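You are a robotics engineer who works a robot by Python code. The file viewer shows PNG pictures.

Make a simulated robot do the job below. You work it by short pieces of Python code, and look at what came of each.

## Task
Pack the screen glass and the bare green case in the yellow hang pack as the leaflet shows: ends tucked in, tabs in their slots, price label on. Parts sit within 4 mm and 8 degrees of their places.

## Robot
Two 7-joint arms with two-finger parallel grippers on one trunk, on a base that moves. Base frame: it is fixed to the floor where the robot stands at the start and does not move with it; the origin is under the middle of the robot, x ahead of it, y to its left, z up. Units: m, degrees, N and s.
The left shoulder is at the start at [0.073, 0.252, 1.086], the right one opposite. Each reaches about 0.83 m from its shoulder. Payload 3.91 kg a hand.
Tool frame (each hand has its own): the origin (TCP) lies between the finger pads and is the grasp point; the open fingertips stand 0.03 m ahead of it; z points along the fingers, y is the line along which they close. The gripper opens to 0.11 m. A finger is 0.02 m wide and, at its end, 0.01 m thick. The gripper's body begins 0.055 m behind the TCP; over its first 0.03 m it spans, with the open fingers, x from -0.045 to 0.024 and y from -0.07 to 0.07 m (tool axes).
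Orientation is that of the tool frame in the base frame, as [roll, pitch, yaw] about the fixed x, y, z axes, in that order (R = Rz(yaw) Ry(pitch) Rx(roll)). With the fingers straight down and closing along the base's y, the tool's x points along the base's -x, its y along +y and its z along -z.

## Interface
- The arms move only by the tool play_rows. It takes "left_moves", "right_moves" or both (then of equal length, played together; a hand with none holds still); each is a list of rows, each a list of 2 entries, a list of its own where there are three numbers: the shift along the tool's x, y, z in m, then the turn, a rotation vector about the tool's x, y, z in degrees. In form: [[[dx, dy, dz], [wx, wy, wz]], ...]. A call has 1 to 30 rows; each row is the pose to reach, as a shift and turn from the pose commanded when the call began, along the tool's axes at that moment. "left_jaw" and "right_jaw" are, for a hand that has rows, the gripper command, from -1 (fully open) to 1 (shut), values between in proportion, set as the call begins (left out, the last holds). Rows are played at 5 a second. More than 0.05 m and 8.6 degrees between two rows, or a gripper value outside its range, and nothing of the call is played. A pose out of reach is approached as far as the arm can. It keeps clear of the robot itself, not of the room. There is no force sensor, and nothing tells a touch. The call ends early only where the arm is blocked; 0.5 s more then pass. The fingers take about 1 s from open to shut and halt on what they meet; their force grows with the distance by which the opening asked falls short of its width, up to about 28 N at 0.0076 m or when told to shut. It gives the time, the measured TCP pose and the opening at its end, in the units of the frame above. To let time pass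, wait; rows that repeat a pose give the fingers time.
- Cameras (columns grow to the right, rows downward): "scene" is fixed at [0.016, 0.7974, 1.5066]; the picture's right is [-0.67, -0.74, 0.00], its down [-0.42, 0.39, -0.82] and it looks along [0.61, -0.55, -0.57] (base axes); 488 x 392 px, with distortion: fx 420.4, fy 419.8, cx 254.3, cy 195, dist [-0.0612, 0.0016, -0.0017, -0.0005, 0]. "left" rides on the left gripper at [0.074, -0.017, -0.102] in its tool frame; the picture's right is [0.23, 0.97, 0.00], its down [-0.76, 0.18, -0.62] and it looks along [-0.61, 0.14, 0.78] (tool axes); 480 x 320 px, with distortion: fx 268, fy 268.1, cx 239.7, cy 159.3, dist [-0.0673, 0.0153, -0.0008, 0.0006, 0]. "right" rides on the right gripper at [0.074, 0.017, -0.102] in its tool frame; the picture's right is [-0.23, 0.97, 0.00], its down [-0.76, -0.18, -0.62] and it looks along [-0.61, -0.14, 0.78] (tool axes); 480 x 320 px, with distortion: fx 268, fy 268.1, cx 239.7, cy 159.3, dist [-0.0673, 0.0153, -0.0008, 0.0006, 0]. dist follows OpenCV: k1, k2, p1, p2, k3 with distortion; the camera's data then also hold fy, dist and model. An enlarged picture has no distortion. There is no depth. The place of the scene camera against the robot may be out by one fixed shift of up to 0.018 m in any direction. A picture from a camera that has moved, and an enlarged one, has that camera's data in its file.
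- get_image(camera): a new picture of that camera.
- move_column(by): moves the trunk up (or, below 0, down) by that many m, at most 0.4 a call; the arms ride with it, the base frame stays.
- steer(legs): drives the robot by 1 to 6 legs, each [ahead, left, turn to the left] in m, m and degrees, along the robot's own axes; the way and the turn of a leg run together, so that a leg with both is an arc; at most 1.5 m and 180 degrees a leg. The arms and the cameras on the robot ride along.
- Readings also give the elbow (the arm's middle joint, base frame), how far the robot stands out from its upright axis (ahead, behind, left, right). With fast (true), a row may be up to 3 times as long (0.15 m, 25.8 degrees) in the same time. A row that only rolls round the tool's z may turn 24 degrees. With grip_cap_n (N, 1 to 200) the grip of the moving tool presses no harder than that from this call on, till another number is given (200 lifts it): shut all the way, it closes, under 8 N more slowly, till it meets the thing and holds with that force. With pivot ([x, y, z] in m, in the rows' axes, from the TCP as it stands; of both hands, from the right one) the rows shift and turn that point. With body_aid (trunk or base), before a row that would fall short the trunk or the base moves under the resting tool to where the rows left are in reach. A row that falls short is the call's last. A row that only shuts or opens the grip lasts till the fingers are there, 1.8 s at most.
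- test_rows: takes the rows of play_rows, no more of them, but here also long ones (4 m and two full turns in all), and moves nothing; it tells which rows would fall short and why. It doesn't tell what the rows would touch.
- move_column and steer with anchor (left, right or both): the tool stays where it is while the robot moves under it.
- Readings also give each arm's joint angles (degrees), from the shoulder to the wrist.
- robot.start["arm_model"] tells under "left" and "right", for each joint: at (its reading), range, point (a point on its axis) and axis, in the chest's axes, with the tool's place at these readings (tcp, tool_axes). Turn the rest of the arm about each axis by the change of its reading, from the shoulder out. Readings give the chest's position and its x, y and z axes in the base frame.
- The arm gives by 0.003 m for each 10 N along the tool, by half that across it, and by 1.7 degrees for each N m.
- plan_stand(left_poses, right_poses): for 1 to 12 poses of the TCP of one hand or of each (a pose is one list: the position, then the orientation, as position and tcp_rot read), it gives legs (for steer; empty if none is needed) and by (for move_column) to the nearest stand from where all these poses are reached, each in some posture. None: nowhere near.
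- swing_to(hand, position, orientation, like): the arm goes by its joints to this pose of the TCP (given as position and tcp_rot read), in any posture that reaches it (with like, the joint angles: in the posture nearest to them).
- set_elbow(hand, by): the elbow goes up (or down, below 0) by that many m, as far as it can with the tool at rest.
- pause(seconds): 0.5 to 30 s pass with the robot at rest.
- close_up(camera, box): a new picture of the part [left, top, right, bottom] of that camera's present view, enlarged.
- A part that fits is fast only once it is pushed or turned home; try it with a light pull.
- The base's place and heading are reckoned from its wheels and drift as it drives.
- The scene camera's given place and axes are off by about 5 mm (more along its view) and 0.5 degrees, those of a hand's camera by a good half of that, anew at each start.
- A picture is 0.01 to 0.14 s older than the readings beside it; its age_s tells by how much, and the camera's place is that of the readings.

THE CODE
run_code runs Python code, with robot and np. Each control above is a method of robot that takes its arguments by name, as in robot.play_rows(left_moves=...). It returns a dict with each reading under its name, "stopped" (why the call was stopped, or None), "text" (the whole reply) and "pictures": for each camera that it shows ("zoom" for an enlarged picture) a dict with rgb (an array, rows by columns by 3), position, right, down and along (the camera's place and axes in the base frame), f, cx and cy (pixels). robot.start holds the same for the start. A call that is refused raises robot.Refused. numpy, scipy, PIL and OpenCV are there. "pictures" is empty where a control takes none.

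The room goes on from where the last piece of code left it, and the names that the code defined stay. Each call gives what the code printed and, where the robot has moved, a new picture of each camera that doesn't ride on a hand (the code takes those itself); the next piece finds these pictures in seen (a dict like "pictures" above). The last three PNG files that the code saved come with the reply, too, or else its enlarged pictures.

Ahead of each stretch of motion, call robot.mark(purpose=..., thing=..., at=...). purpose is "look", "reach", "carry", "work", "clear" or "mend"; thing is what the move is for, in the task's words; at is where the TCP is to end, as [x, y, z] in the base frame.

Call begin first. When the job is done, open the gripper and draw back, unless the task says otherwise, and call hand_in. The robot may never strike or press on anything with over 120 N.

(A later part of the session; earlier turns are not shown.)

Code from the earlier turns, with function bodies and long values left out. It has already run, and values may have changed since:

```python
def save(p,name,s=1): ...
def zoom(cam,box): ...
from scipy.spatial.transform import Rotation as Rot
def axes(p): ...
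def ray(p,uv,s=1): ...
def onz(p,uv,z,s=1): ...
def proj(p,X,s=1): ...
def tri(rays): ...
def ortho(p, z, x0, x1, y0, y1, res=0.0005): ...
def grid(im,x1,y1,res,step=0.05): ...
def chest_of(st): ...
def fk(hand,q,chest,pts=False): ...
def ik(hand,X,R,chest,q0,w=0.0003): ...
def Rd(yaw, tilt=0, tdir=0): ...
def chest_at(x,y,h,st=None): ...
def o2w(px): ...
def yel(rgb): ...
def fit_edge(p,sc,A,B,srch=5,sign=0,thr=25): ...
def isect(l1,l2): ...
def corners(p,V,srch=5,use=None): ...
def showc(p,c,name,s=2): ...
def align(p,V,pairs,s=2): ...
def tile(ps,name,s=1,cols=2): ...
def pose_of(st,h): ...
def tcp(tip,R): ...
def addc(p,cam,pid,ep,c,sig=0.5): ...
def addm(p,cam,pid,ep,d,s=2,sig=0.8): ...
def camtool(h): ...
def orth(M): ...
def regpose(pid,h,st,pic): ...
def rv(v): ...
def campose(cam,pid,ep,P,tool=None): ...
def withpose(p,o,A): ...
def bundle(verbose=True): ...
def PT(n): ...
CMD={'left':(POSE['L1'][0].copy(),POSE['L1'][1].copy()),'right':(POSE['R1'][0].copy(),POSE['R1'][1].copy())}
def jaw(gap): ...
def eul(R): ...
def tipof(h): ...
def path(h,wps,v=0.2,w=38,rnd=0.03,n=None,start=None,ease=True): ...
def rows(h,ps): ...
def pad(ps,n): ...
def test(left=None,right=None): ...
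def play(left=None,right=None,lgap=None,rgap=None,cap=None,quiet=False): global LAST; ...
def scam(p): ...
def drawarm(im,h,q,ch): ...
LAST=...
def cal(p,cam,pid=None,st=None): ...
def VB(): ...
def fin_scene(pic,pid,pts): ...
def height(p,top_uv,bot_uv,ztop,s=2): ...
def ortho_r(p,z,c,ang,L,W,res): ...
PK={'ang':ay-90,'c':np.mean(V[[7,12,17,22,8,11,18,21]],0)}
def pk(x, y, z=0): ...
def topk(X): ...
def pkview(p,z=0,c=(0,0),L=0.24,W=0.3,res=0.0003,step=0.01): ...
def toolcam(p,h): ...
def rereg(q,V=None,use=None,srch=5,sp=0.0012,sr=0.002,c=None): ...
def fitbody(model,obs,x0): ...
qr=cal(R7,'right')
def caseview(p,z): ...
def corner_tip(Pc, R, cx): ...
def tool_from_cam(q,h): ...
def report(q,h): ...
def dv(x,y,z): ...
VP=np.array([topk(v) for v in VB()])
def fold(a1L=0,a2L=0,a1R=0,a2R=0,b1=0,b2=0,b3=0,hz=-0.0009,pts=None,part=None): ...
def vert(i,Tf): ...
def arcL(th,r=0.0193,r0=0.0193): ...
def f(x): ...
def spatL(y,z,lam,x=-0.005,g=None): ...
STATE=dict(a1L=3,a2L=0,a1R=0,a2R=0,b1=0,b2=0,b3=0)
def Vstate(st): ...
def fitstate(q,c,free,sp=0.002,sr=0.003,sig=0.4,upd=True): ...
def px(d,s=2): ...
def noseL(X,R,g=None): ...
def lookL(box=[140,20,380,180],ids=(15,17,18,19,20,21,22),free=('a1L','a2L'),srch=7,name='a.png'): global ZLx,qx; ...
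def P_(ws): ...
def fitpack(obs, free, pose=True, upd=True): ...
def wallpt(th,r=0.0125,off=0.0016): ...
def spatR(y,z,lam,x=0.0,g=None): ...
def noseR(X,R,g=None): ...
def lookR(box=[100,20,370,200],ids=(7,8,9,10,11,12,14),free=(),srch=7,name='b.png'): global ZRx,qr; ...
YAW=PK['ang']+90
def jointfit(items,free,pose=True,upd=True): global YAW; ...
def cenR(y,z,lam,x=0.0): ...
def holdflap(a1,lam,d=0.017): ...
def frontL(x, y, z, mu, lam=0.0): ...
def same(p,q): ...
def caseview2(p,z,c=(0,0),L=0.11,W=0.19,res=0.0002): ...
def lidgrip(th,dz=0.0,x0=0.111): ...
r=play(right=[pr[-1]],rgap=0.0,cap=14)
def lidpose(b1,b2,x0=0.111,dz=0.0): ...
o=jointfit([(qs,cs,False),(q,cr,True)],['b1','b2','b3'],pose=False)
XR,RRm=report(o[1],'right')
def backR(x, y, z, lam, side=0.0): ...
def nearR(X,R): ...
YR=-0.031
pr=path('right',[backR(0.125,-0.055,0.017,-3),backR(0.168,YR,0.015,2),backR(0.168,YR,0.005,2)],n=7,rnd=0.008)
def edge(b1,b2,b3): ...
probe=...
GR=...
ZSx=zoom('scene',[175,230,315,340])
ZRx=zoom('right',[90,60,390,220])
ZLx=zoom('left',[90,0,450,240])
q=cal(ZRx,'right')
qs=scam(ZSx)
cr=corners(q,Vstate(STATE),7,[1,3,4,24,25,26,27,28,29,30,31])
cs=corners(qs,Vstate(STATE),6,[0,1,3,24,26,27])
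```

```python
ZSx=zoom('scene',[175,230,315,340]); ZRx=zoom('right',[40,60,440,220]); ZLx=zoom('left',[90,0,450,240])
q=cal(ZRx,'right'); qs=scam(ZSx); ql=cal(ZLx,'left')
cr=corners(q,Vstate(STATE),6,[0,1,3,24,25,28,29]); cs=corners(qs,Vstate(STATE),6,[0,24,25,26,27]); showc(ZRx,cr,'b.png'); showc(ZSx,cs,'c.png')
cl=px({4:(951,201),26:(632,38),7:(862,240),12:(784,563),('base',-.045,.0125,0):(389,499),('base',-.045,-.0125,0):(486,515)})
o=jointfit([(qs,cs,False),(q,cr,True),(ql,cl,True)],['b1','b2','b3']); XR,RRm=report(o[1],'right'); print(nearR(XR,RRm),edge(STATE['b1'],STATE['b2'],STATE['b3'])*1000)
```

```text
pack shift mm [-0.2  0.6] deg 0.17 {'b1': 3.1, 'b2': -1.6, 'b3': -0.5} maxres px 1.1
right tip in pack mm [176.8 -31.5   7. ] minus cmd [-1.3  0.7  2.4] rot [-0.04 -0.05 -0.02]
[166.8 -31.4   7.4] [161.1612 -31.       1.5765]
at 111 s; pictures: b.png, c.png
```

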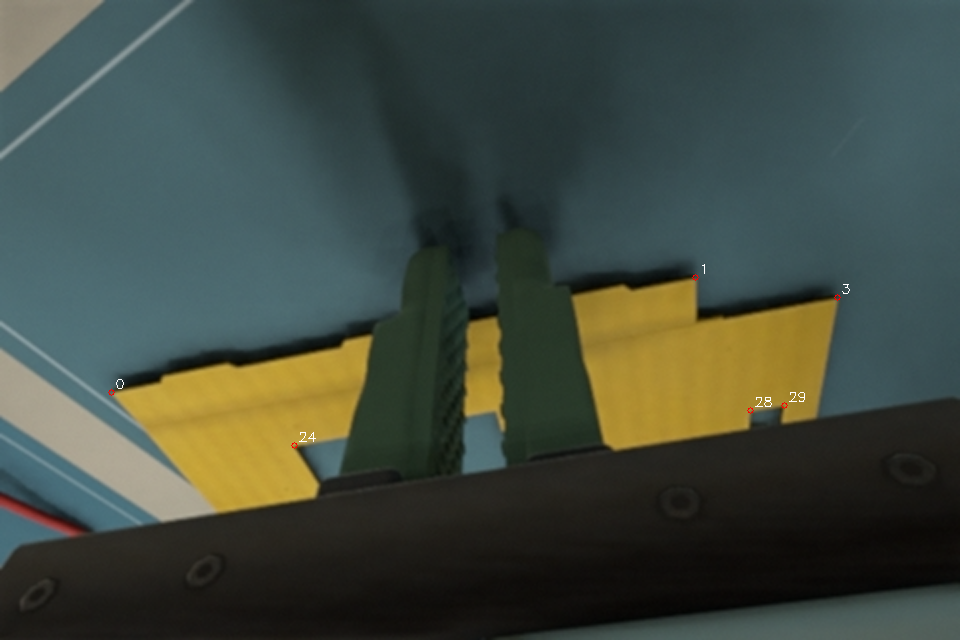

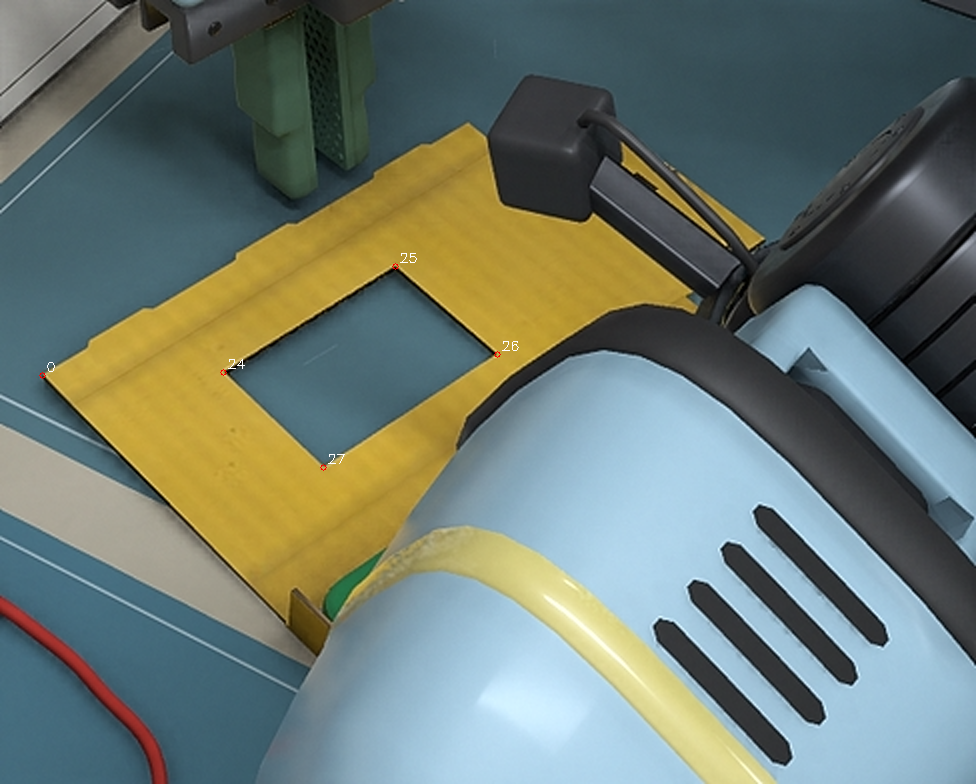

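```python
import inspect
ps=robot.get_image(camera='scene')['pictures']['scene']
rr_=robot.get_image(camera='right'); pr=rr_['pictures']['right']
pl=robot.get_image(camera='left')['pictures']['left']
print(rr_['text'])
save(ps,'s.png',2); save(pr,'r.png',2); save(pl,'l.png',2)
print(VP)
```

```text
taken
[[ 0.1614  0.0832  0.    ]
 [ 0.1611 -0.0831  0.    ]
 [ 0.1461 -0.0831  0.    ]
 [ 0.1458 -0.119   0.    ]
 [ 0.06   -0.119   0.    ]
 [ 0.0585 -0.0833  0.    ]
 [ 0.0418 -0.0833  0.    ]
 [ 0.0416 -0.0973  0.    ]
 [ 0.023  -0.0972  0.    ]
 [ 0.0171 -0.1332  0.    ]
 [-0.0168 -0.1333  0.    ]
 [-0.0229 -0.0973  0.    ]
 [-0.0413 -0.0972  0.    ]
 [-0.0415 -0.0841  0.    ]
 [-0.0519 -0.0837  0.    ]
 [-0.0519  0.0838  0.    ]
 [-0.0413  0.0836  0.    ]
 [-0.0414  0.0972  0.    ]
 [-0.023   0.0973  0.    ]
 [-0.017   0.1333  0.    ]
 [ 0.017   0.1333  0.    ]
 [ 0.0229  0.0973  0.    ]
 [ 0.0412  0.0972  0.    ]
 [ 0.042   0.0833  0.    ]
 [ 0.1268  0.0422  0.    ]
 [ 0.1268 -0.024   0.    ]
 [ 0.0788 -0.024   0.    ]
 [ 0.0788  0.0422  0.    ]
 [ 0.1079 -0.0991  0.    ]
 [ 0.1078 -0.1089  0.    ]
 [ 0.0979 -0.1089  0.    ]
 [ 0.0979 -0.099   0.    ]]
at 111 s; pictures: s.png, r.png, l.png
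```

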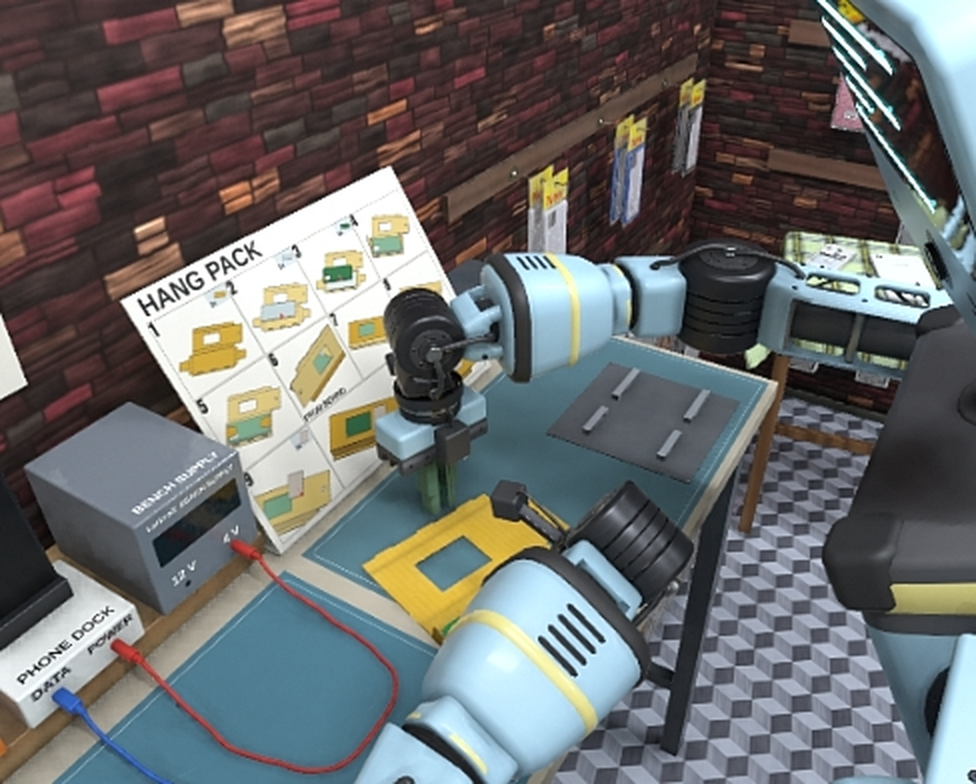

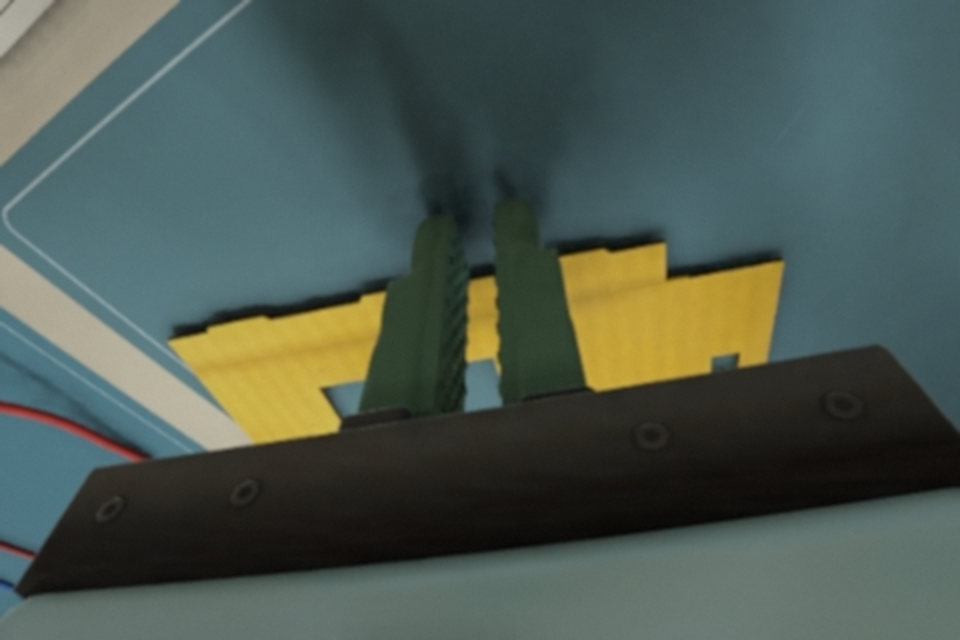

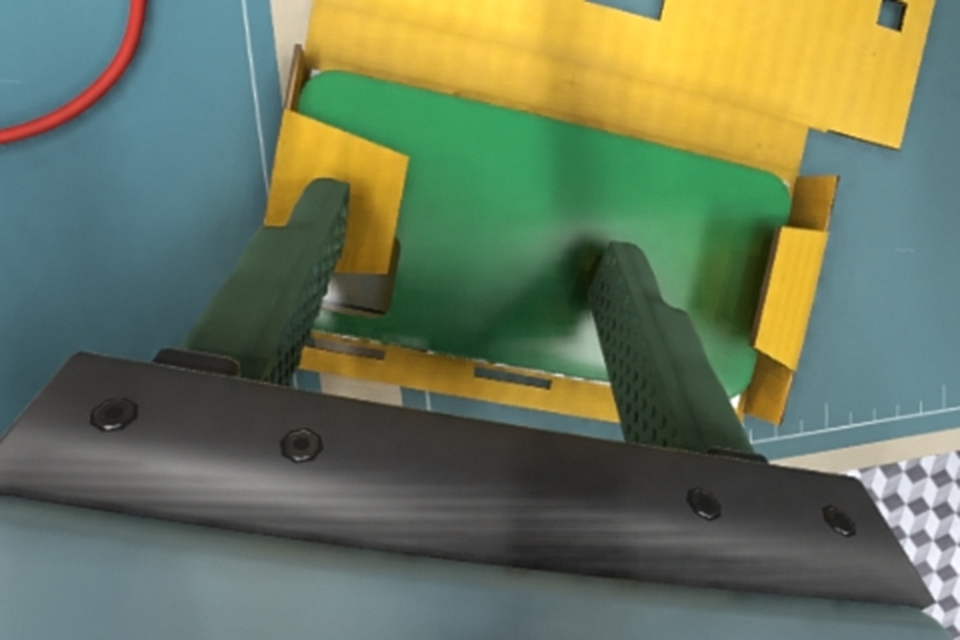

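```python
print(LAST['text'])
print(rr_.keys())
X,R=pose_of(LAST,'right'); print('read-cmd',(X-CMD['right'][0])*1000, 'meas-cmd',(XR-CMD['right'][0])*1000)
print('meas near edge',topk(XR+0.03*RRm[:,2]-0.01*RRm[:,0])*1000, np.degrees(Rot.from_matrix(RRm@CMD['right'][1].T).as_rotvec()))
q=cal(pr,'right'); c=corners(q,Vstate(STATE),6,[0,1,3,2,24,25,28,29]); print(c)
qs=scam(ps); cs=corners(qs,Vstate(STATE),5,[0,1,24,25,26,27]); print(cs)
showc(q,c,'a.png'); 
z=zoom('scene',[170,220,290,320]); save(z,'z.png',2)
print(edge(3,-1.6,-0.45)*1000, YR)
```

```text
time: 108.9
left_position: [0.383, 0.4334, 0.9043]
left_tcp_rot: [-178.0, -33.1, -2.5]
left_finger_gap: 0.0718
left_joint angles: [108.1, 38.2, -83.8, 135.0, -130.6, 90.4, 77.1]
left_elbow: [0.2033, 0.7289, 1.0332]
right_position: [0.5785, 0.3768, 0.8975]
right_tcp_rot: [-179.9, 1.9, -1.3]
right_finger_gap: 0.0591
right_joint angles: [120.2, -0.1, -91.3, 49.7, -87.4, 89.7, 66.2]
right_elbow: [0.4279, 0.1097, 1.0927]
right joints allow a turn about the tool's z of: [100.0, -230.0]
trunk travel left (down, up): [-0.354, 0.16]
robot x, y, heading: [-0.0205, 0.2185, 15.0]
stands out: [0.715, 0.305, 0.499, 0.307]
chest position: [0.0328, 0.2337, 1.1018]
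chest axes: [[0.8343, 0.2241, -0.5036], [-0.2593, 0.9658, 0.0002], [0.4864, 0.1304, 0.8639]]
dict_keys(['stopped', 'text', 'taken', 'pictures'])
read-cmd [-1.4181  0.7094  1.9467] meas-cmd [-1.3103  0.6807  2.3737]
meas near edge [166.7839 -31.4456   7.3641] [-0.0428 -0.0492 -0.0192]
{0: array([ 82.7878, 169.6416]), 1: array([332.0672, 120.5606]), 2: array([332.5176, 140.4232]), 3: array([391.549, 129.543]), 24: array([159.2304, 193.1641]), 28: array([355.1723, 177.9088])}
{24: array([205.8826, 282.2364]), 25: array([231.2306, 266.7224]), 26: array([245.4657, 279.0586]), 27: array([220.8527, 296.1319])}
[161.1644 -31.       1.4275] -0.031
at 111 s; pictures: a.png, z.png
```

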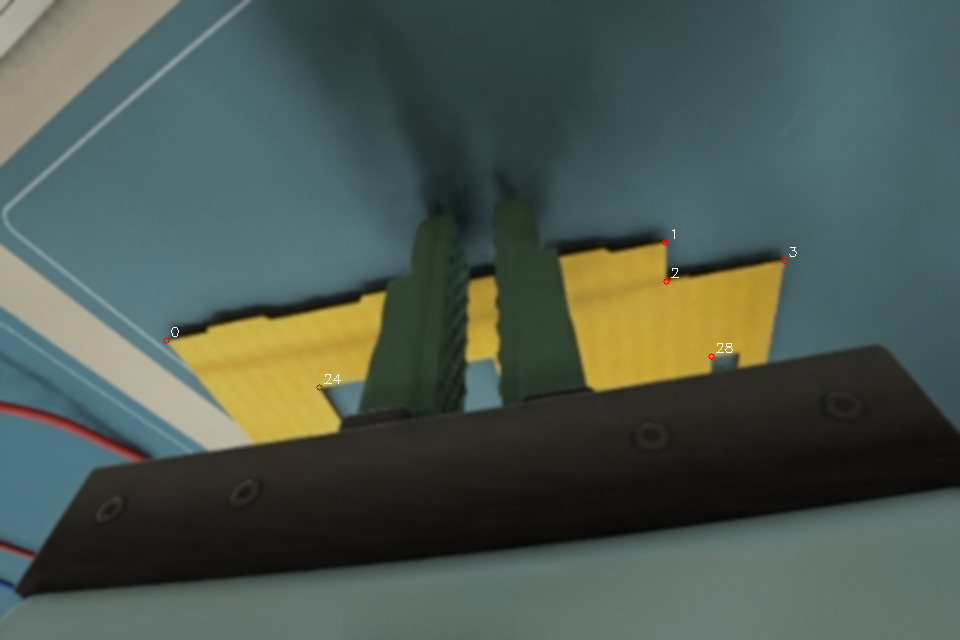

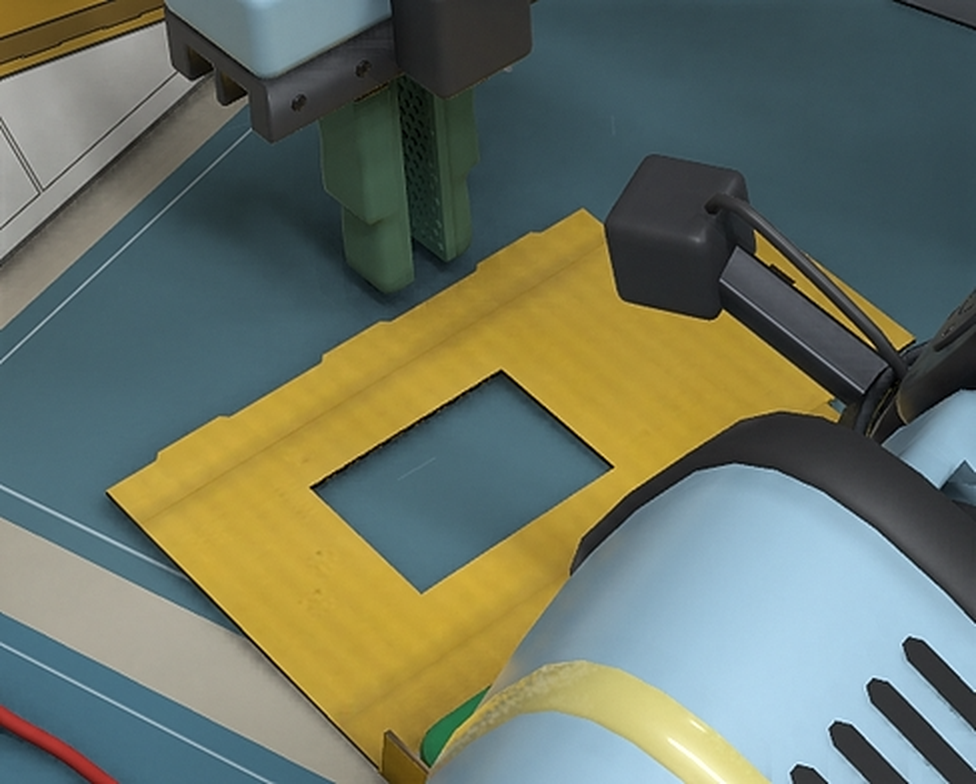

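```python
def nat(s):  # natural split of the bend
    return (3.0+s, -1.6+0.86*s, -0.45+0.14*s)
def liftpose(s,lam,pre=0.0025,below=0.004,y=None,side=0):
    e=edge(*nat(s)); h=np.array([0.043,e[1],-0.0009]); u=(e-h)/np.linalg.norm(e-h)
    p=e-pre*u-below*np.array([np.sin(np.radians(lam)),0,np.cos(np.radians(lam))])
    return backR(p[0],YR if y is None else y,p[2],lam,side)
for s in (0,2,5,10,20,30,40,50): 
    e=edge(*nat(s)); print(s,(e*1000).round(1),np.degrees(np.arctan2(e[2]+.0009,e[0]-.043)).round(1))
ws=[backR(0.1665,YR,0.001,2),backR(0.165,YR,-0.0022,2),backR(0.162,YR,-0.0024,2),backR(0.1590,YR,-0.0022,2),liftpose(1.2,2.3,0.0024,0.0036),liftpose(3,3,0.0024,0.003),liftpose(5.5,4,0.0024,0.003),liftpose(8,5,0.0024,0.003)]
R_=P_(ws)
if test(right=R_):
    robot.mark(purpose='work',thing='lid of the hang pack',at=R_[-1][0].tolist())
    r=play(right=R_,rgap=0.001,cap=200)
    pr=robot.get_image(camera='right')['pictures']['right']; save(pr,'r.png',2)
    z=zoom('scene',[170,220,290,320]); save(z,'z.png',2)
    pl=robot.get_image(camera='left')['pictures']['left']; save(pl,'l.png',2)
```

```text
0 [161.2 -31.    1.4] 1.1
2 [160.8 -31.    8.7] 4.6
5 [159.4 -31.   19.5] 9.9
10 [154.9 -31.   37. ] 18.7
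20 [137.9 -31.   68.8] 36.3
30 [111.9 -31.   93.7] 53.9
40 [ 79.5 -31.  109.1] 71.6
50 [ 44.3 -31.  113.6] 89.4
test: every row is in reach
right t 113.1 tip [0.5649 0.3773 0.8891] err mm [-0.7 -0.   2.6] deg [-0.22 -0.8  -0.14] gap 0.0 q [121.6, -0.1, -89.8, 50.4, -85.3, 92.9, 67.0]
at 113 s; pictures: scene, r.png, z.png, l.png
```

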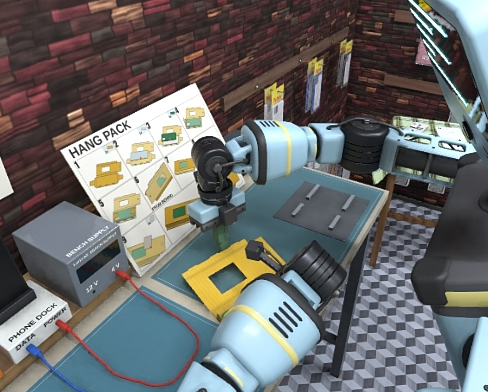

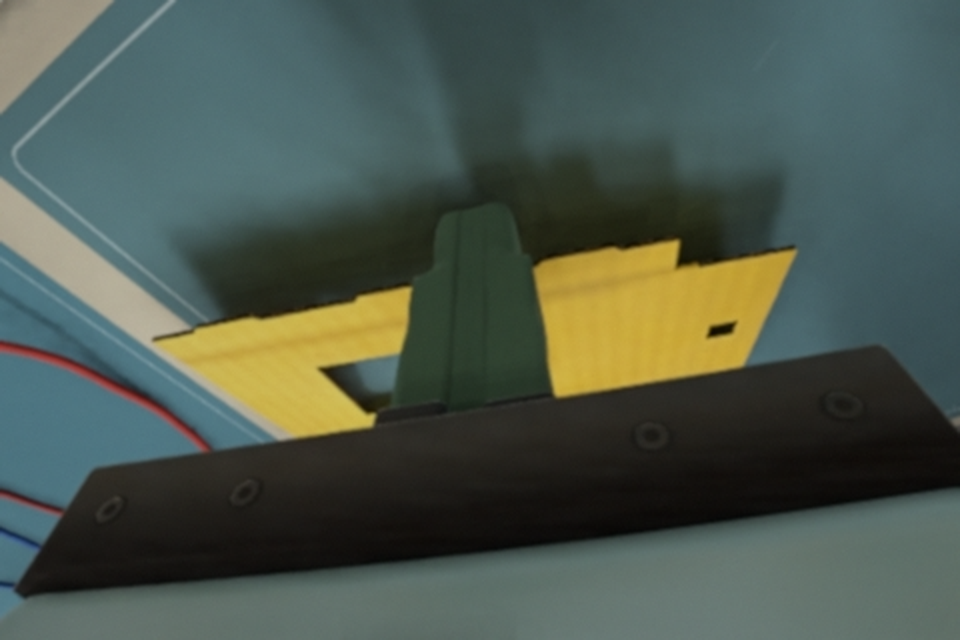

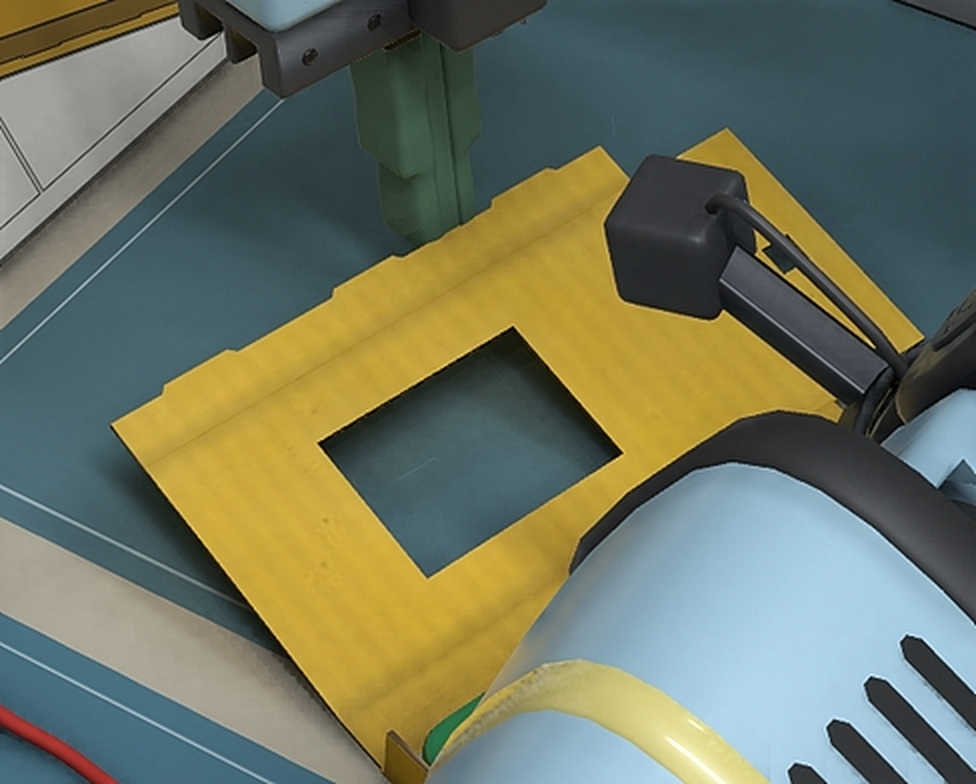

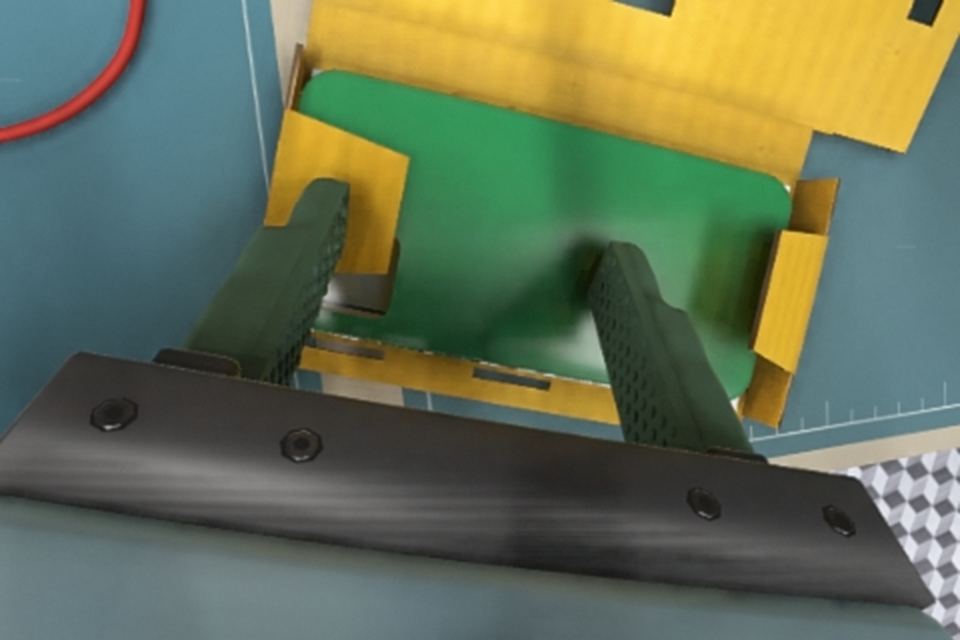

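```python
def snap():
    global ps,pr,pl,qs,qr,ql
    ps=robot.get_image(camera='scene')['pictures']['scene']
    pr=robot.get_image(camera='right')['pictures']['right']
    pl=robot.get_image(camera='left')['pictures']['left']
    qs=scam(ps); qr=cal(pr,'right'); ql=cal(pl,'left')
snap()
STATE.update(b1=10,b2=5,b3=0.5)
V=Vstate(STATE)
cr=corners(qr,V,8,[0,1,2,3,24,28,29,30,31]); cs=corners(qs,V,5,[0,1,3,24,25,26,27]); cl=corners(ql,V,6,[4,5,15,14,26,27])
print(cr,cs,cl)
showc(qr,cr,'a.png'); showc(ql,cl,'b.png'); showc(qs,cs,'c.png')
Q=jointfit([(qs,cs,False),(qr,cr,True),(ql,cl,True)],['b1','b2','b3'],upd=False)
print(topk(pose_of(LAST,'left')[0])*1000)
```

```text
{0: array([ 72.3059, 171.0723]), 3: array([398.4151, 122.9704]), 24: array([158.878 , 183.5662])} {24: array([207.3704, 276.446 ]), 25: array([232.4947, 261.6777]), 26: array([246.6024, 277.4999]), 27: array([221.4629, 294.1488])} {4: array([451.9623,  75.6029]), 5: array([406.2873,  64.1013])}
Traceback (most recent call last):
  File "code95", line 14, in <module>
    Q=jointfit([(qs,cs,False),(qr,cr,True),(ql,cl,True)],['b1','b2','b3'],upd=False)
  File "code65", line 22, in jointfit
    s=least_squares(f,np.r_[0,0,0,[STATE[k] for k in free],np.zeros(6*len(nh))],x_scale=[.001]*3+[1]*len(free)+[.001]*6*len(nh),loss='soft_l1')
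  File "code65", line 18, in f
    part,v=(PART[i],VP[i]) if isinstance(i,int) else (i[0],np.array(i[1:]))
            ~~~~^^^
KeyError: 5
at 113 s; pictures: a.png, b.png, c.png
```

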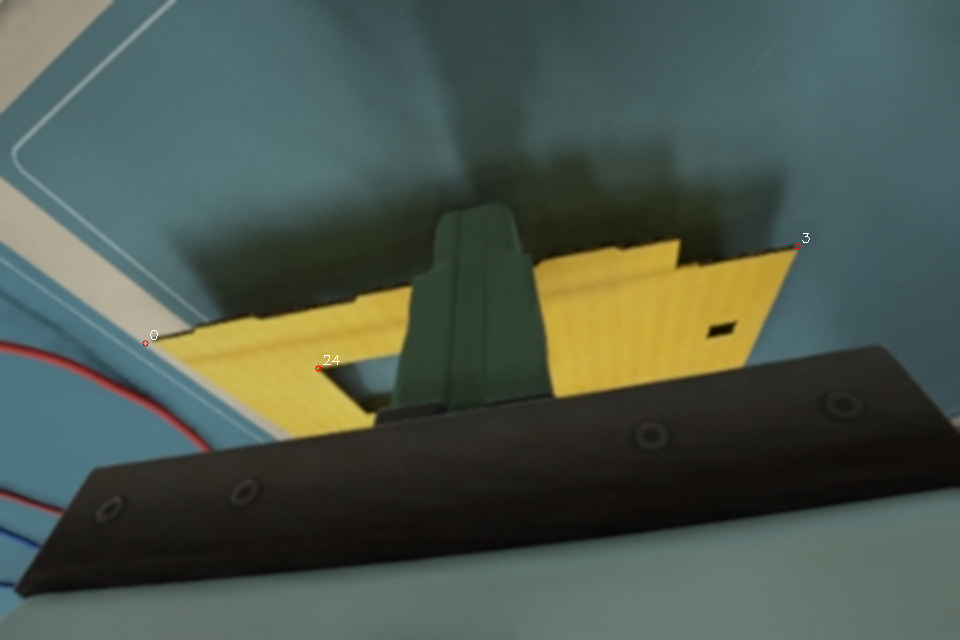

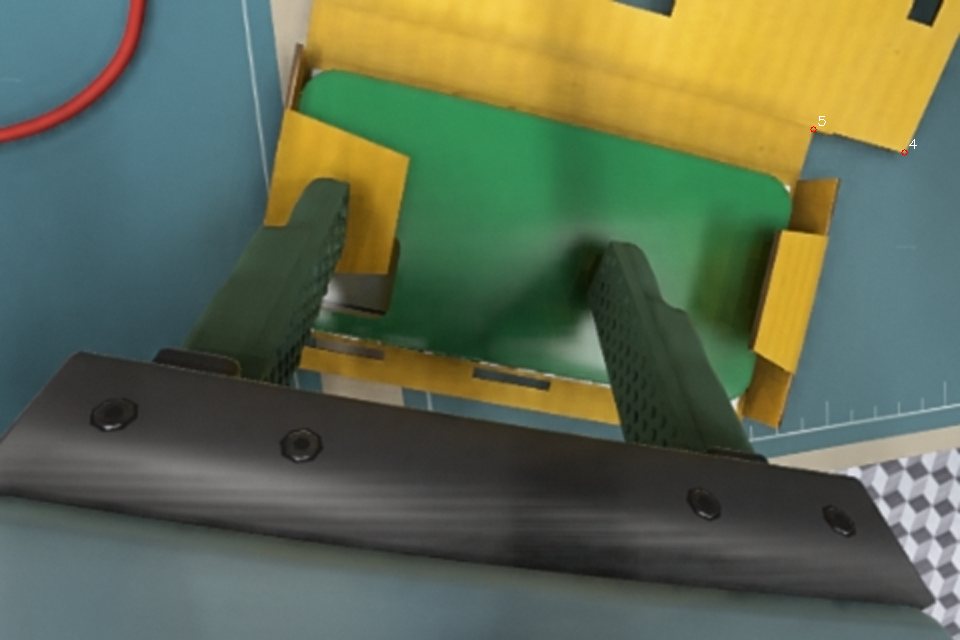

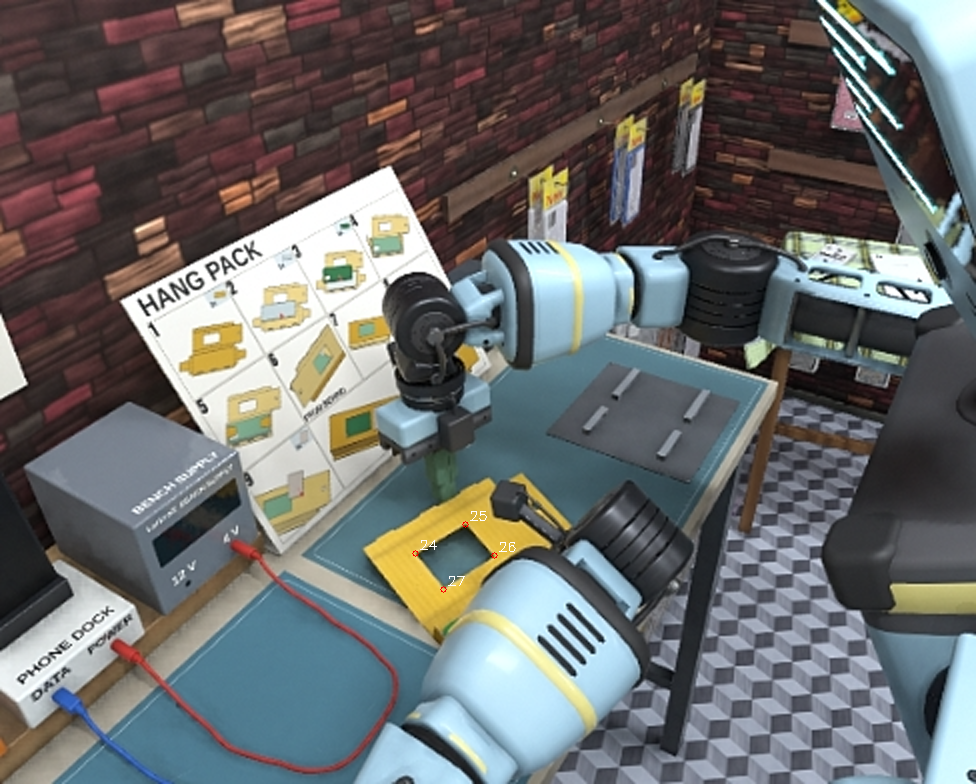

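```python
cr=px({0:(153,340),1:(680,239),3:(795,249),24:(318,368)}); cl={4:cl[4]}
cs.update({k:v for k,v in corners(qs,V,7,[0,1,3]).items()})
print(cs)
Q=jointfit([(qs,cs,False),(qr,cr,True),(ql,cl,True)],['b1','b2','b3'],upd=True)
X,R=report(Q[1],'right'); ne=topk(X+0.03*R[:,2]-0.01*R[:,0]); print('near edge',ne*1000,'card edge',edge(STATE['b1'],STATE['b2'],STATE['b3'])*1000)
print(PK)
```

```text
{24: array([207.3704, 276.446 ]), 25: array([232.4947, 261.6777]), 26: array([246.6024, 277.4999]), 27: array([221.4629, 294.1488])}
pack shift mm [-0.6  0.5] deg -0.58 {'b1': 13.8, 'b2': 1.6, 'b3': -0.1} maxres px 0.6
right tip in pack mm [167.6 -29.   27.6] minus cmd [2.3 0.8 2. ] rot [-0.29 -0.75 -0.2 ]
near edge [157.6391 -29.019   28.3147] card edge [157.3606 -31.      28.9828]
{'ang': np.float64(-1.7299856731986756), 'c': array([0.4009, 0.4123, 0.8609])}
at 113 s; pictures: none, as the robot has not moved
```

```python
Xc,Rc=CMD['right']; ne=topk(Xc+0.03*Rc[:,2]-0.01*Rc[:,0]); print('cmd near edge',ne*1000)
for pre in (0.0015,0.002,0.0024):
    t,R=liftpose(8,5,pre,0.003); print(pre,topk(t-0.01*R[:,0])*1000)
YR=ne[1]
ss=[9,11,14,17.5,21,24.5,28,31,33,34]
ws=[liftpose(s,np.interp(s,[8,22,34],[5,15,18]),np.interp(s,[8,20,28,34],[0.0019,0.0033,0.005,0.009]),0.003) for s in ss]
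R_=P_(ws)
for w in ws: print((topk(w[0]-0.01*w[1][:,0])*1000).round(1))
ok=test(right=R_)
```

```text
cmd near edge [155.3688 -29.8964  26.4521]
0.0015 [155.3209 -31.      26.688 ]
0.002 [154.8383 -31.      26.557 ]
0.0024 [154.4523 -31.      26.4521]
[153.8 -29.9  30. ]
[151.2 -29.9  36.6]
[146.5 -29.9  46.3]
[139.9 -29.9  56.9]
[132.1 -29.9  66.6]
[123.3 -29.9  75.2]
[113.6 -29.9  82.6]
[104.  -29.9  87. ]
[ 97.5 -29.9  89.3]
[ 94.2 -29.9  90.3]
test: every row is in reach
at 113 s; pictures: scene
```

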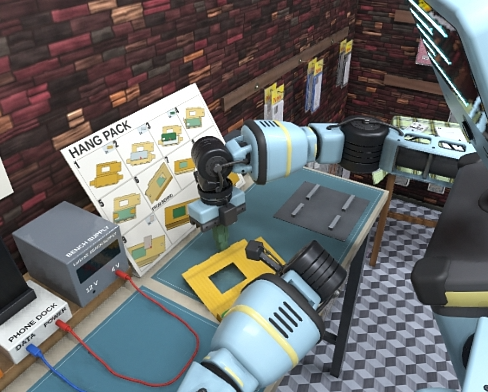

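```python
ws=[liftpose(s,np.interp(s,[8,22,34],[5,15,18]),np.interp(s,[8,20,28,34],[0.0016,0.0030,0.005,0.009]),0.003) for s in ss]
R_=P_(ws)
robot.mark(purpose='work',thing='lid of the hang pack',at=R_[-1][0].tolist())
r=play(right=R_)
snap(); save(pr,'r.png',2); save(pl,'l.png',2)
z=zoom('scene',[170,200,310,320]); save(z,'z.png',2)
```

```text
right t 115.6 tip [0.5004 0.3783 0.9496] err mm [-3.3 -0.9  1.5] deg [-0.1  -0.2   0.26] gap 0.0 q [123.9, 0.9, -83.1, 54.1, -73.9, 103.5, 73.1]
at 116 s; pictures: scene, r.png, l.png, z.png
```

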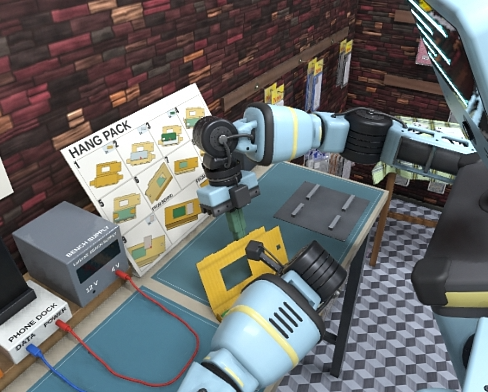

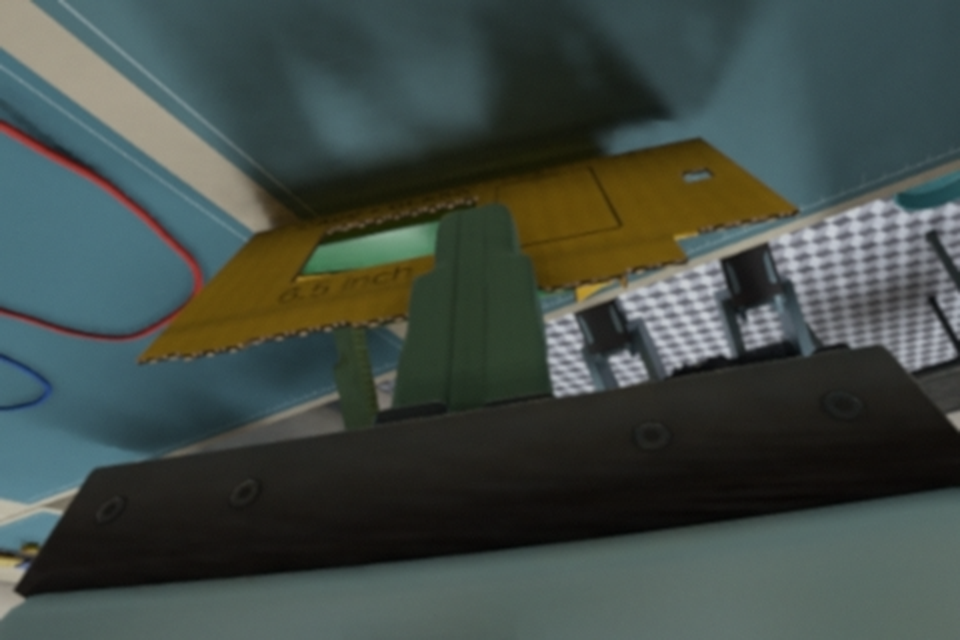

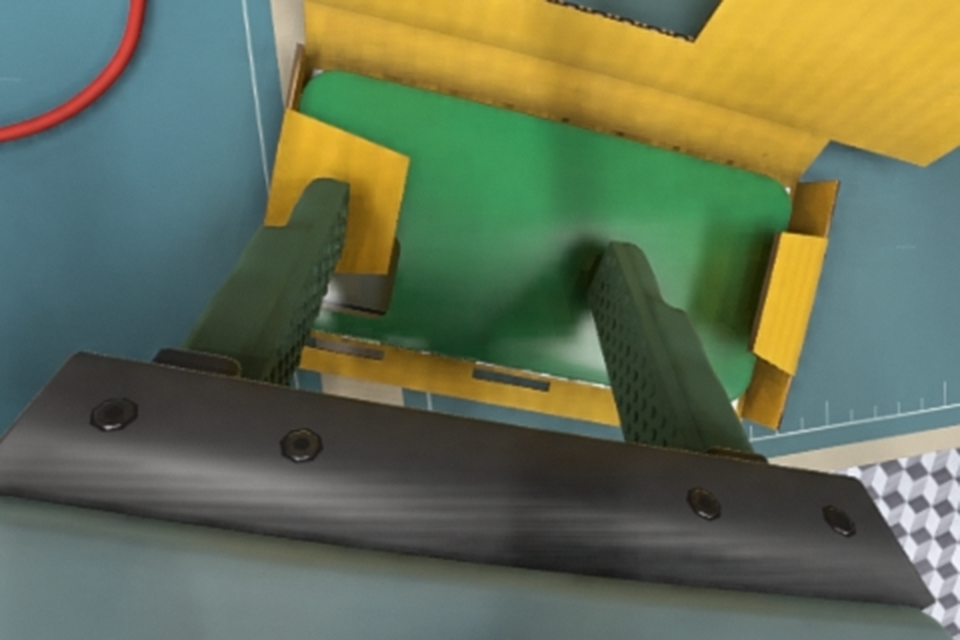

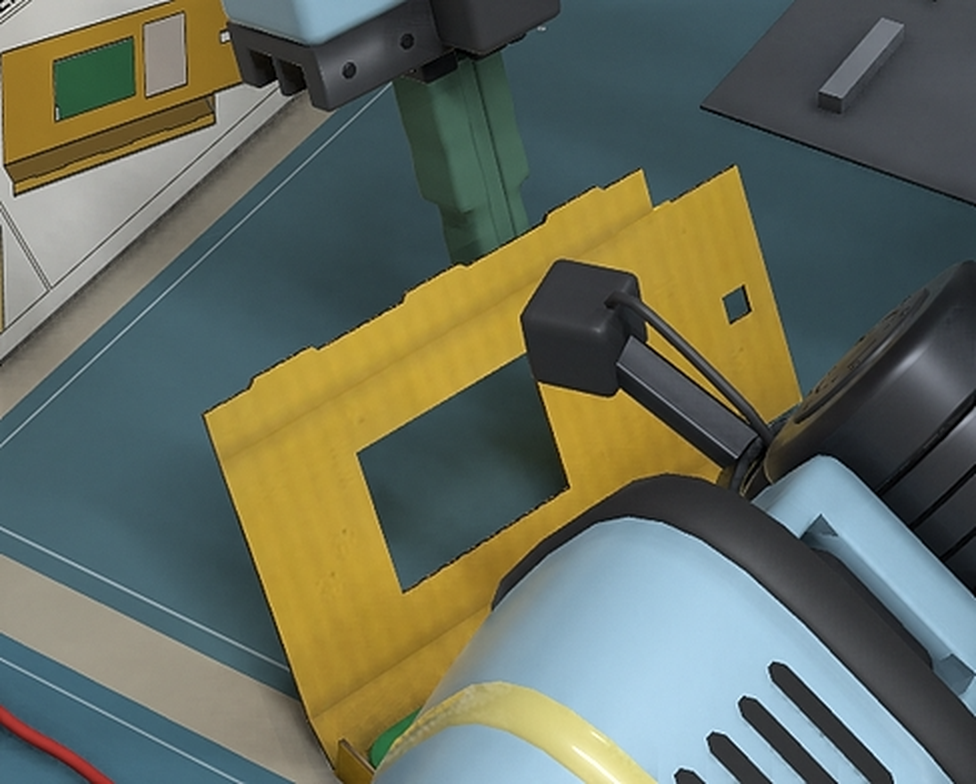

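```python
STATE.update(b1=37,b2=30,b3=4)
V=Vstate(STATE)
def zpx(d,box,W=976):  # coordinates in a 2x-saved scene zoom -> scene px
    s=W/(box[2]-box[0]); return {k:np.array([box[0]+(v[0]+.5)/s-.5,box[1]+(v[1]+.5)/s-.5]) for k,v in d.items()}
print({k:z[k] for k in z if k!='rgb'}, z['rgb'].shape)
qz=scam(z)
cz=px({0:(203,415),1:(642,169),3:(737,166),24:(357,453),26:(569,488),27:(403,592)})
cl=px({4:(925,166),26:(695,40)})
cr=px({('flap',.1612,.0832,-.0018):(138,361),('lid',.1458,-.119,-.0018):(797,211),('lid',.06,-.119,-.0018):(699,139),('lid',.1268,.0422,-.0018):(297,279)})
Q=jointfit([(qz,cz,False),(qr,cr,True),(ql,cl,True)],['b1','b2','b3'],upd=True)
X,R=report(Q[1],'right'); ne=topk(X+0.03*R[:,2]-0.01*R[:,0]); print('near edge',ne*1000,'card edge',edge(STATE['b1'],STATE['b2'],STATE['b3'])*1000)
print(PK)
zz=zoom('right',[215,60,335,140]); save(zz,'zz.png',2)
```

```text
{'position': array([0.016 , 0.7974, 1.5066]), 'right': array([-0.6725, -0.7401,  0.    ]), 'down': array([-0.4245,  0.3858, -0.8191]), 'along': array([ 0.6062, -0.5509, -0.5736]), 'f': 1357.2, 'cx': 290.5, 'cy': -16.4, 'age_s': 0.106} (392, 488, 3)
pack shift mm [-0.8 -0.8] deg -0.3 {'b1': 45.0, 'b2': 20.8, 'b3': 1.1} maxres px 2.8
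right tip in pack mm [104.1 -29.5  88.8] minus cmd [-0.6 -1.   1.6] rot [-0.13 -0.2   0.27]
near edge [ 94.5636 -29.6379  91.8648] card edge [ 96.8456 -29.8964 103.3273]
{'ang': np.float64(-2.0276482448382387), 'c': array([0.4   , 0.4115, 0.8609])}
at 116 s; pictures: zz.png
```

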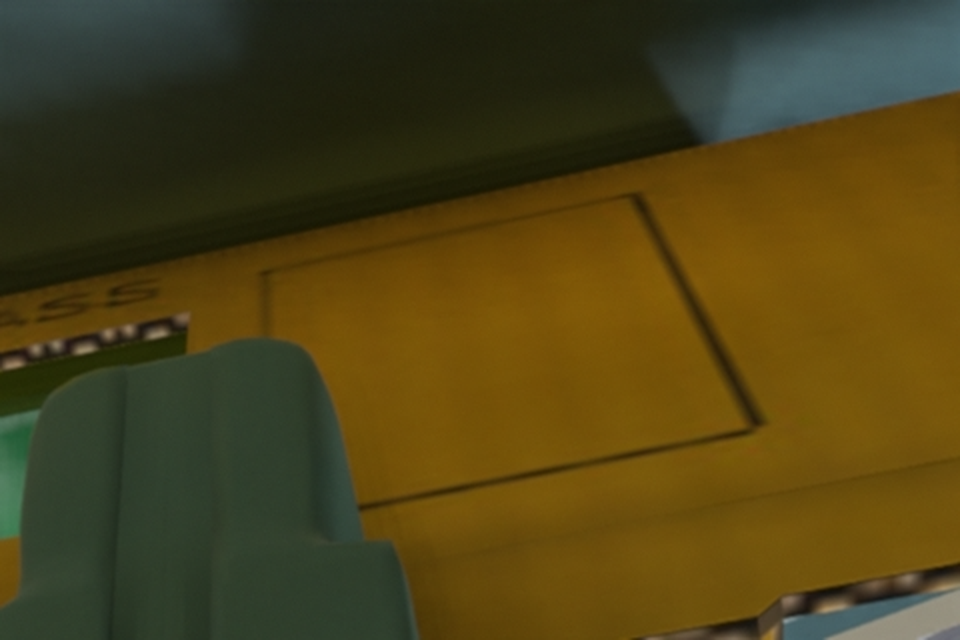

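```python
TIPC=np.array([[sx*0.009,sy*0.007,0.0003] for sx in(-1,1) for sy in(-1,1)])
def onlid(b1,b2,r,y,lam,side,press=0.0):
    """right tip pose whose leading corner touches the lid's outside, r from the lid crease"""
    _,R=backR(0,0,0,lam,side)
    Rl,t=fold(b1=b1,b2=b2)['lid']; n=Rl@np.array([0,0,1.]); p=Rl@np.array([0.0595+r,y,-0.0018+press])+t
    nb=dv(*n); cs_=TIPC@R.T; k=np.argmax(cs_@nb)
    c=cs_[k].copy(); ey=dv(0,1,0); c-=ey*(c@ey)
    return (pk(*p)-c,R)
def handpts(X,R,gap,h):
    P=[]
    def box(lo,hi,st=0.006):
        g=np.meshgrid(*[np.linspace(a,b,max(2,int((b-a)/st)+1)) for a,b in zip(lo,hi)]); P.append(np.stack([x.ravel() for x in g],1))
    for s in(-1,1):
        a,b=sorted((s*gap/2,s*(gap/2+0.010))); box((-.01,a,0.008),(.01,b,.031),.004)
        a,b=sorted((s*gap/2,s*(gap/2+0.016))); box((-.013,a,-.055),(.013,b,.008))
    box((-.045,-.07,-.085),(.024,.07,-.055)); box((-.055,-.065,-.13),(.04,.065,-.085),.008); box((-.05,-.05,-.25),(.05,.05,-.13),.012)
    cy=-.017 if h=='left' else .017
    box((.052,cy-.022,-.14),(.102,cy+.022,-.088)); box((.03,cy-.012,-.17),(.08,cy+.012,-.12))
    return np.vstack(P)@R.T+X
from scipy.spatial import cKDTree
def clear(L,Rr,gl,gr=0.0):
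    a=handpts(*L,gl,'left'); b=handpts(*Rr,gr,'right'); d,i=cKDTree(a).query(b); k=d.argmin(); return round(d[k]*1000),(topk(b[k])*1000).round()
def lidclear(L,gl,b1,b2,b3=0):
    a=handpts(*L,gl,'left'); Rl,t=fold(b1=b1,b2=b2)['lid']
    g=np.array([[x,y,0] for x in np.arange(.06,.1636,.0023) for y in np.arange(-.083,.084,.004)]); g=np.array([pk(*w) for w in g@Rl.T+t])
    d,i=cKDTree(a).query(g); k=d.argmin(); return round(d[k]*1000),(topk(g[k])*1000).round()
Ts=[70,76,84,93,102,111,119,126,131,134]
wsA=[]
for T in Ts:
    b1=min(T-np.interp(T,[66,120],[22,28]),95); f=(T-66)/68
    wsA.append(onlid(b1,T-b1,np.interp(T,[66,76,134],[91,87,69]),YR+f*(-0.048-YR),18-6*f,30*f) if False else onlid(b1,T-b1,np.interp(T,[66,76,134],[.091,.087,.069]),YR+f*(-0.048-YR),18-6*f,30*f))
    print(T,round(b1),(topk(wsA[-1][0])*1000).round(1),clear(CMD['left'],P_([wsA[-1]])[0],0.072),lidclear(CMD['left'],0.072,b1,T-b1))
print('now',(topk(tipof('right'))*1000).round(1))
test(right=P_(wsA))
wsB=[onlid(np.interp(T,[134,180],[95,90]),T-np.interp(T,[134,180],[95,90]),np.interp(T,[134,180],[.069,.062]),-0.048,np.interp(T,[134,180],[12,0]),np.interp(T,[134,180],[30,34])) for T in (140,150,160,170,180)]
test(right=P_(wsA+wsB))
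Lp=(tcp(pk(-0.002,0.028,0.008),Rd(YAW)),Rd(YAW)); print(clear(Lp,P_(wsB)[-1],0.096))
test(left=[Lp])
print({k:[(j['at'],j['range']) for j in robot.start['arm_model'][k]['joints']] if 'joints' in robot.start['arm_model'][k] else robot.start['arm_model'][k].keys() for k in ('left','right')})
```

```text
70 48 [ 94.2 -31.   92.3] (60, array([ 77.,  12., 188.])) (45, array([ 53., -23.,  12.]))
76 53 [ 83.6 -32.6  93.6] (50, array([ 66.,  12., 192.])) (44, array([ 52., -23.,  13.]))
84 60 [ 69.7 -34.7  94.1] (40, array([ 51.,  10., 195.])) (42, array([ 50., -23.,  14.]))
93 68 [ 54.6 -37.1  95.4] (29, array([ 34.,  12., 202.])) (39, array([ 48., -23.,  19.]))
102 76 [ 40.2 -39.5  92.5] (20, array([ 18.,   2., 202.])) (36, array([ 44., -23.,  27.]))
111 84 [ 27.1 -41.9  87.5] (21, array([  4.,  -8., 199.])) (32, array([ 38., -23.,  31.]))
119 91 [ 16.6 -44.   81.6] (29, array([ 11., -15., 191.])) (19, array([ -9., -43., 106.]))
126 95 [  9.1 -45.9  75.5] (24, array([ -1., -37.,  81.])) (6, array([-20., -43.,  99.]))
131 95 [  5.2 -47.2  70.8] (19, array([ -5., -39.,  77.])) (4, array([-27., -43.,  93.]))
134 95 [  3.1 -48.   67.9] (17, array([ -7., -40.,  74.])) (2, array([-31.,  57.,  90.]))
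now [104.7 -28.6  87.2]
test: every row is in reach
test: every row is in reach
(11, array([-42., -37., 130.]))
test: every row is in reach
{'left': dict_keys(['at', 'range', 'point', 'axis', 'slides', 'tcp', 'tool_axes']), 'right': dict_keys(['at', 'range', 'point', 'axis', 'slides', 'tcp', 'tool_axes'])}
at 116 s; pictures: scene
```

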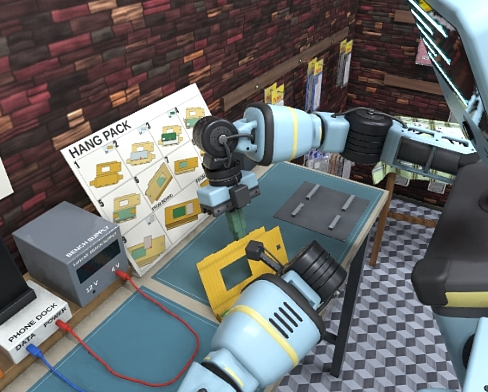

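```python
Ts=[69,74,81,89,97,105,112,118,122,125,126]
wsA=[]
for T in Ts:
    b1=min(T-np.interp(T,[66,120],[22,28]),95); f=(T-66)/60
    wsA.append(onlid(b1,T-b1,np.interp(T,[66,76,126],[.091,.085,.056]),YR+f*(-0.048-YR),18-4*f,30*f))
    print(T,round(b1),(topk(wsA[-1][0])*1000).round(1),clear(CMD['left'],P_([wsA[-1]])[0],0.072),lidclear(CMD['left'],0.072,b1,T-b1))
wsA=[(t+np.array([0.002,0,-0.0015]),R) for t,R in wsA]   # the arm's known offset from its aim
R_=P_(wsA)
if test(right=R_):
    robot.mark(purpose='work',thing='lid of the hang pack',at=R_[-1][0].tolist())
    r=play(right=R_)
    snap(); save(pr,'r.png',2); save(pl,'l.png',2)
    z=zoom('scene',[190,210,330,330]); save(z,'z.png',2)
```

```text
69 47 [ 95.8 -30.8  91.4] (61, array([ 79.,  12., 187.])) (45, array([ 54., -23.,  12.]))
74 51 [ 86.7 -32.3  91.7] (53, array([ 69.,  13., 190.])) (44, array([ 53., -23.,  13.]))
81 57 [ 74.3 -34.4  90.7] (42, array([ 56.,  11., 192.])) (43, array([ 51., -23.,  14.]))
89 64 [ 61.1 -36.8  87.8] (32, array([ 42.,  13., 194.])) (41, array([ 49., -23.,  17.]))
97 72 [ 49.  -39.2  86.9] (24, array([ 29.,   3., 196.])) (38, array([ 46., -23.,  24.]))
105 79 [ 38.2 -41.7  81.7] (23, array([ 17.,  -7., 194.])) (34, array([ 42., -23.,  27.]))
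112 85 [ 30.1 -43.8  76.2] (30, array([ 15., -15., 188.])) (31, array([ 37., -23.,  31.]))
118 90 [ 24.  -45.6  70.9] (34, array([ 14., -37.,  77.])) (21, array([ -7., -43., 107.]))
122 94 [ 20.5 -46.8  67.1] (30, array([ 11., -39.,  73.])) (13, array([-14., -43., 103.]))
125 95 [ 18.6 -47.7  64.2] (27, array([  9., -40.,  70.])) (8, array([-19., -43., 100.]))
126 95 [ 18.2 -48.   63.2] (26, array([  8., -40.,  69.])) (6, array([-20., -43.,  99.]))
test: every row is in reach
right t 118.0 tip [0.4165 0.3641 0.9238] err mm [-2.2  1.2  1.2] deg [-0.01 -0.5  -0.07] gap 0.0 q [112.0, 27.2, -76.7, 105.4, -82.5, 70.7, 89.2]
at 118 s; pictures: scene, r.png, l.png, z.png
```

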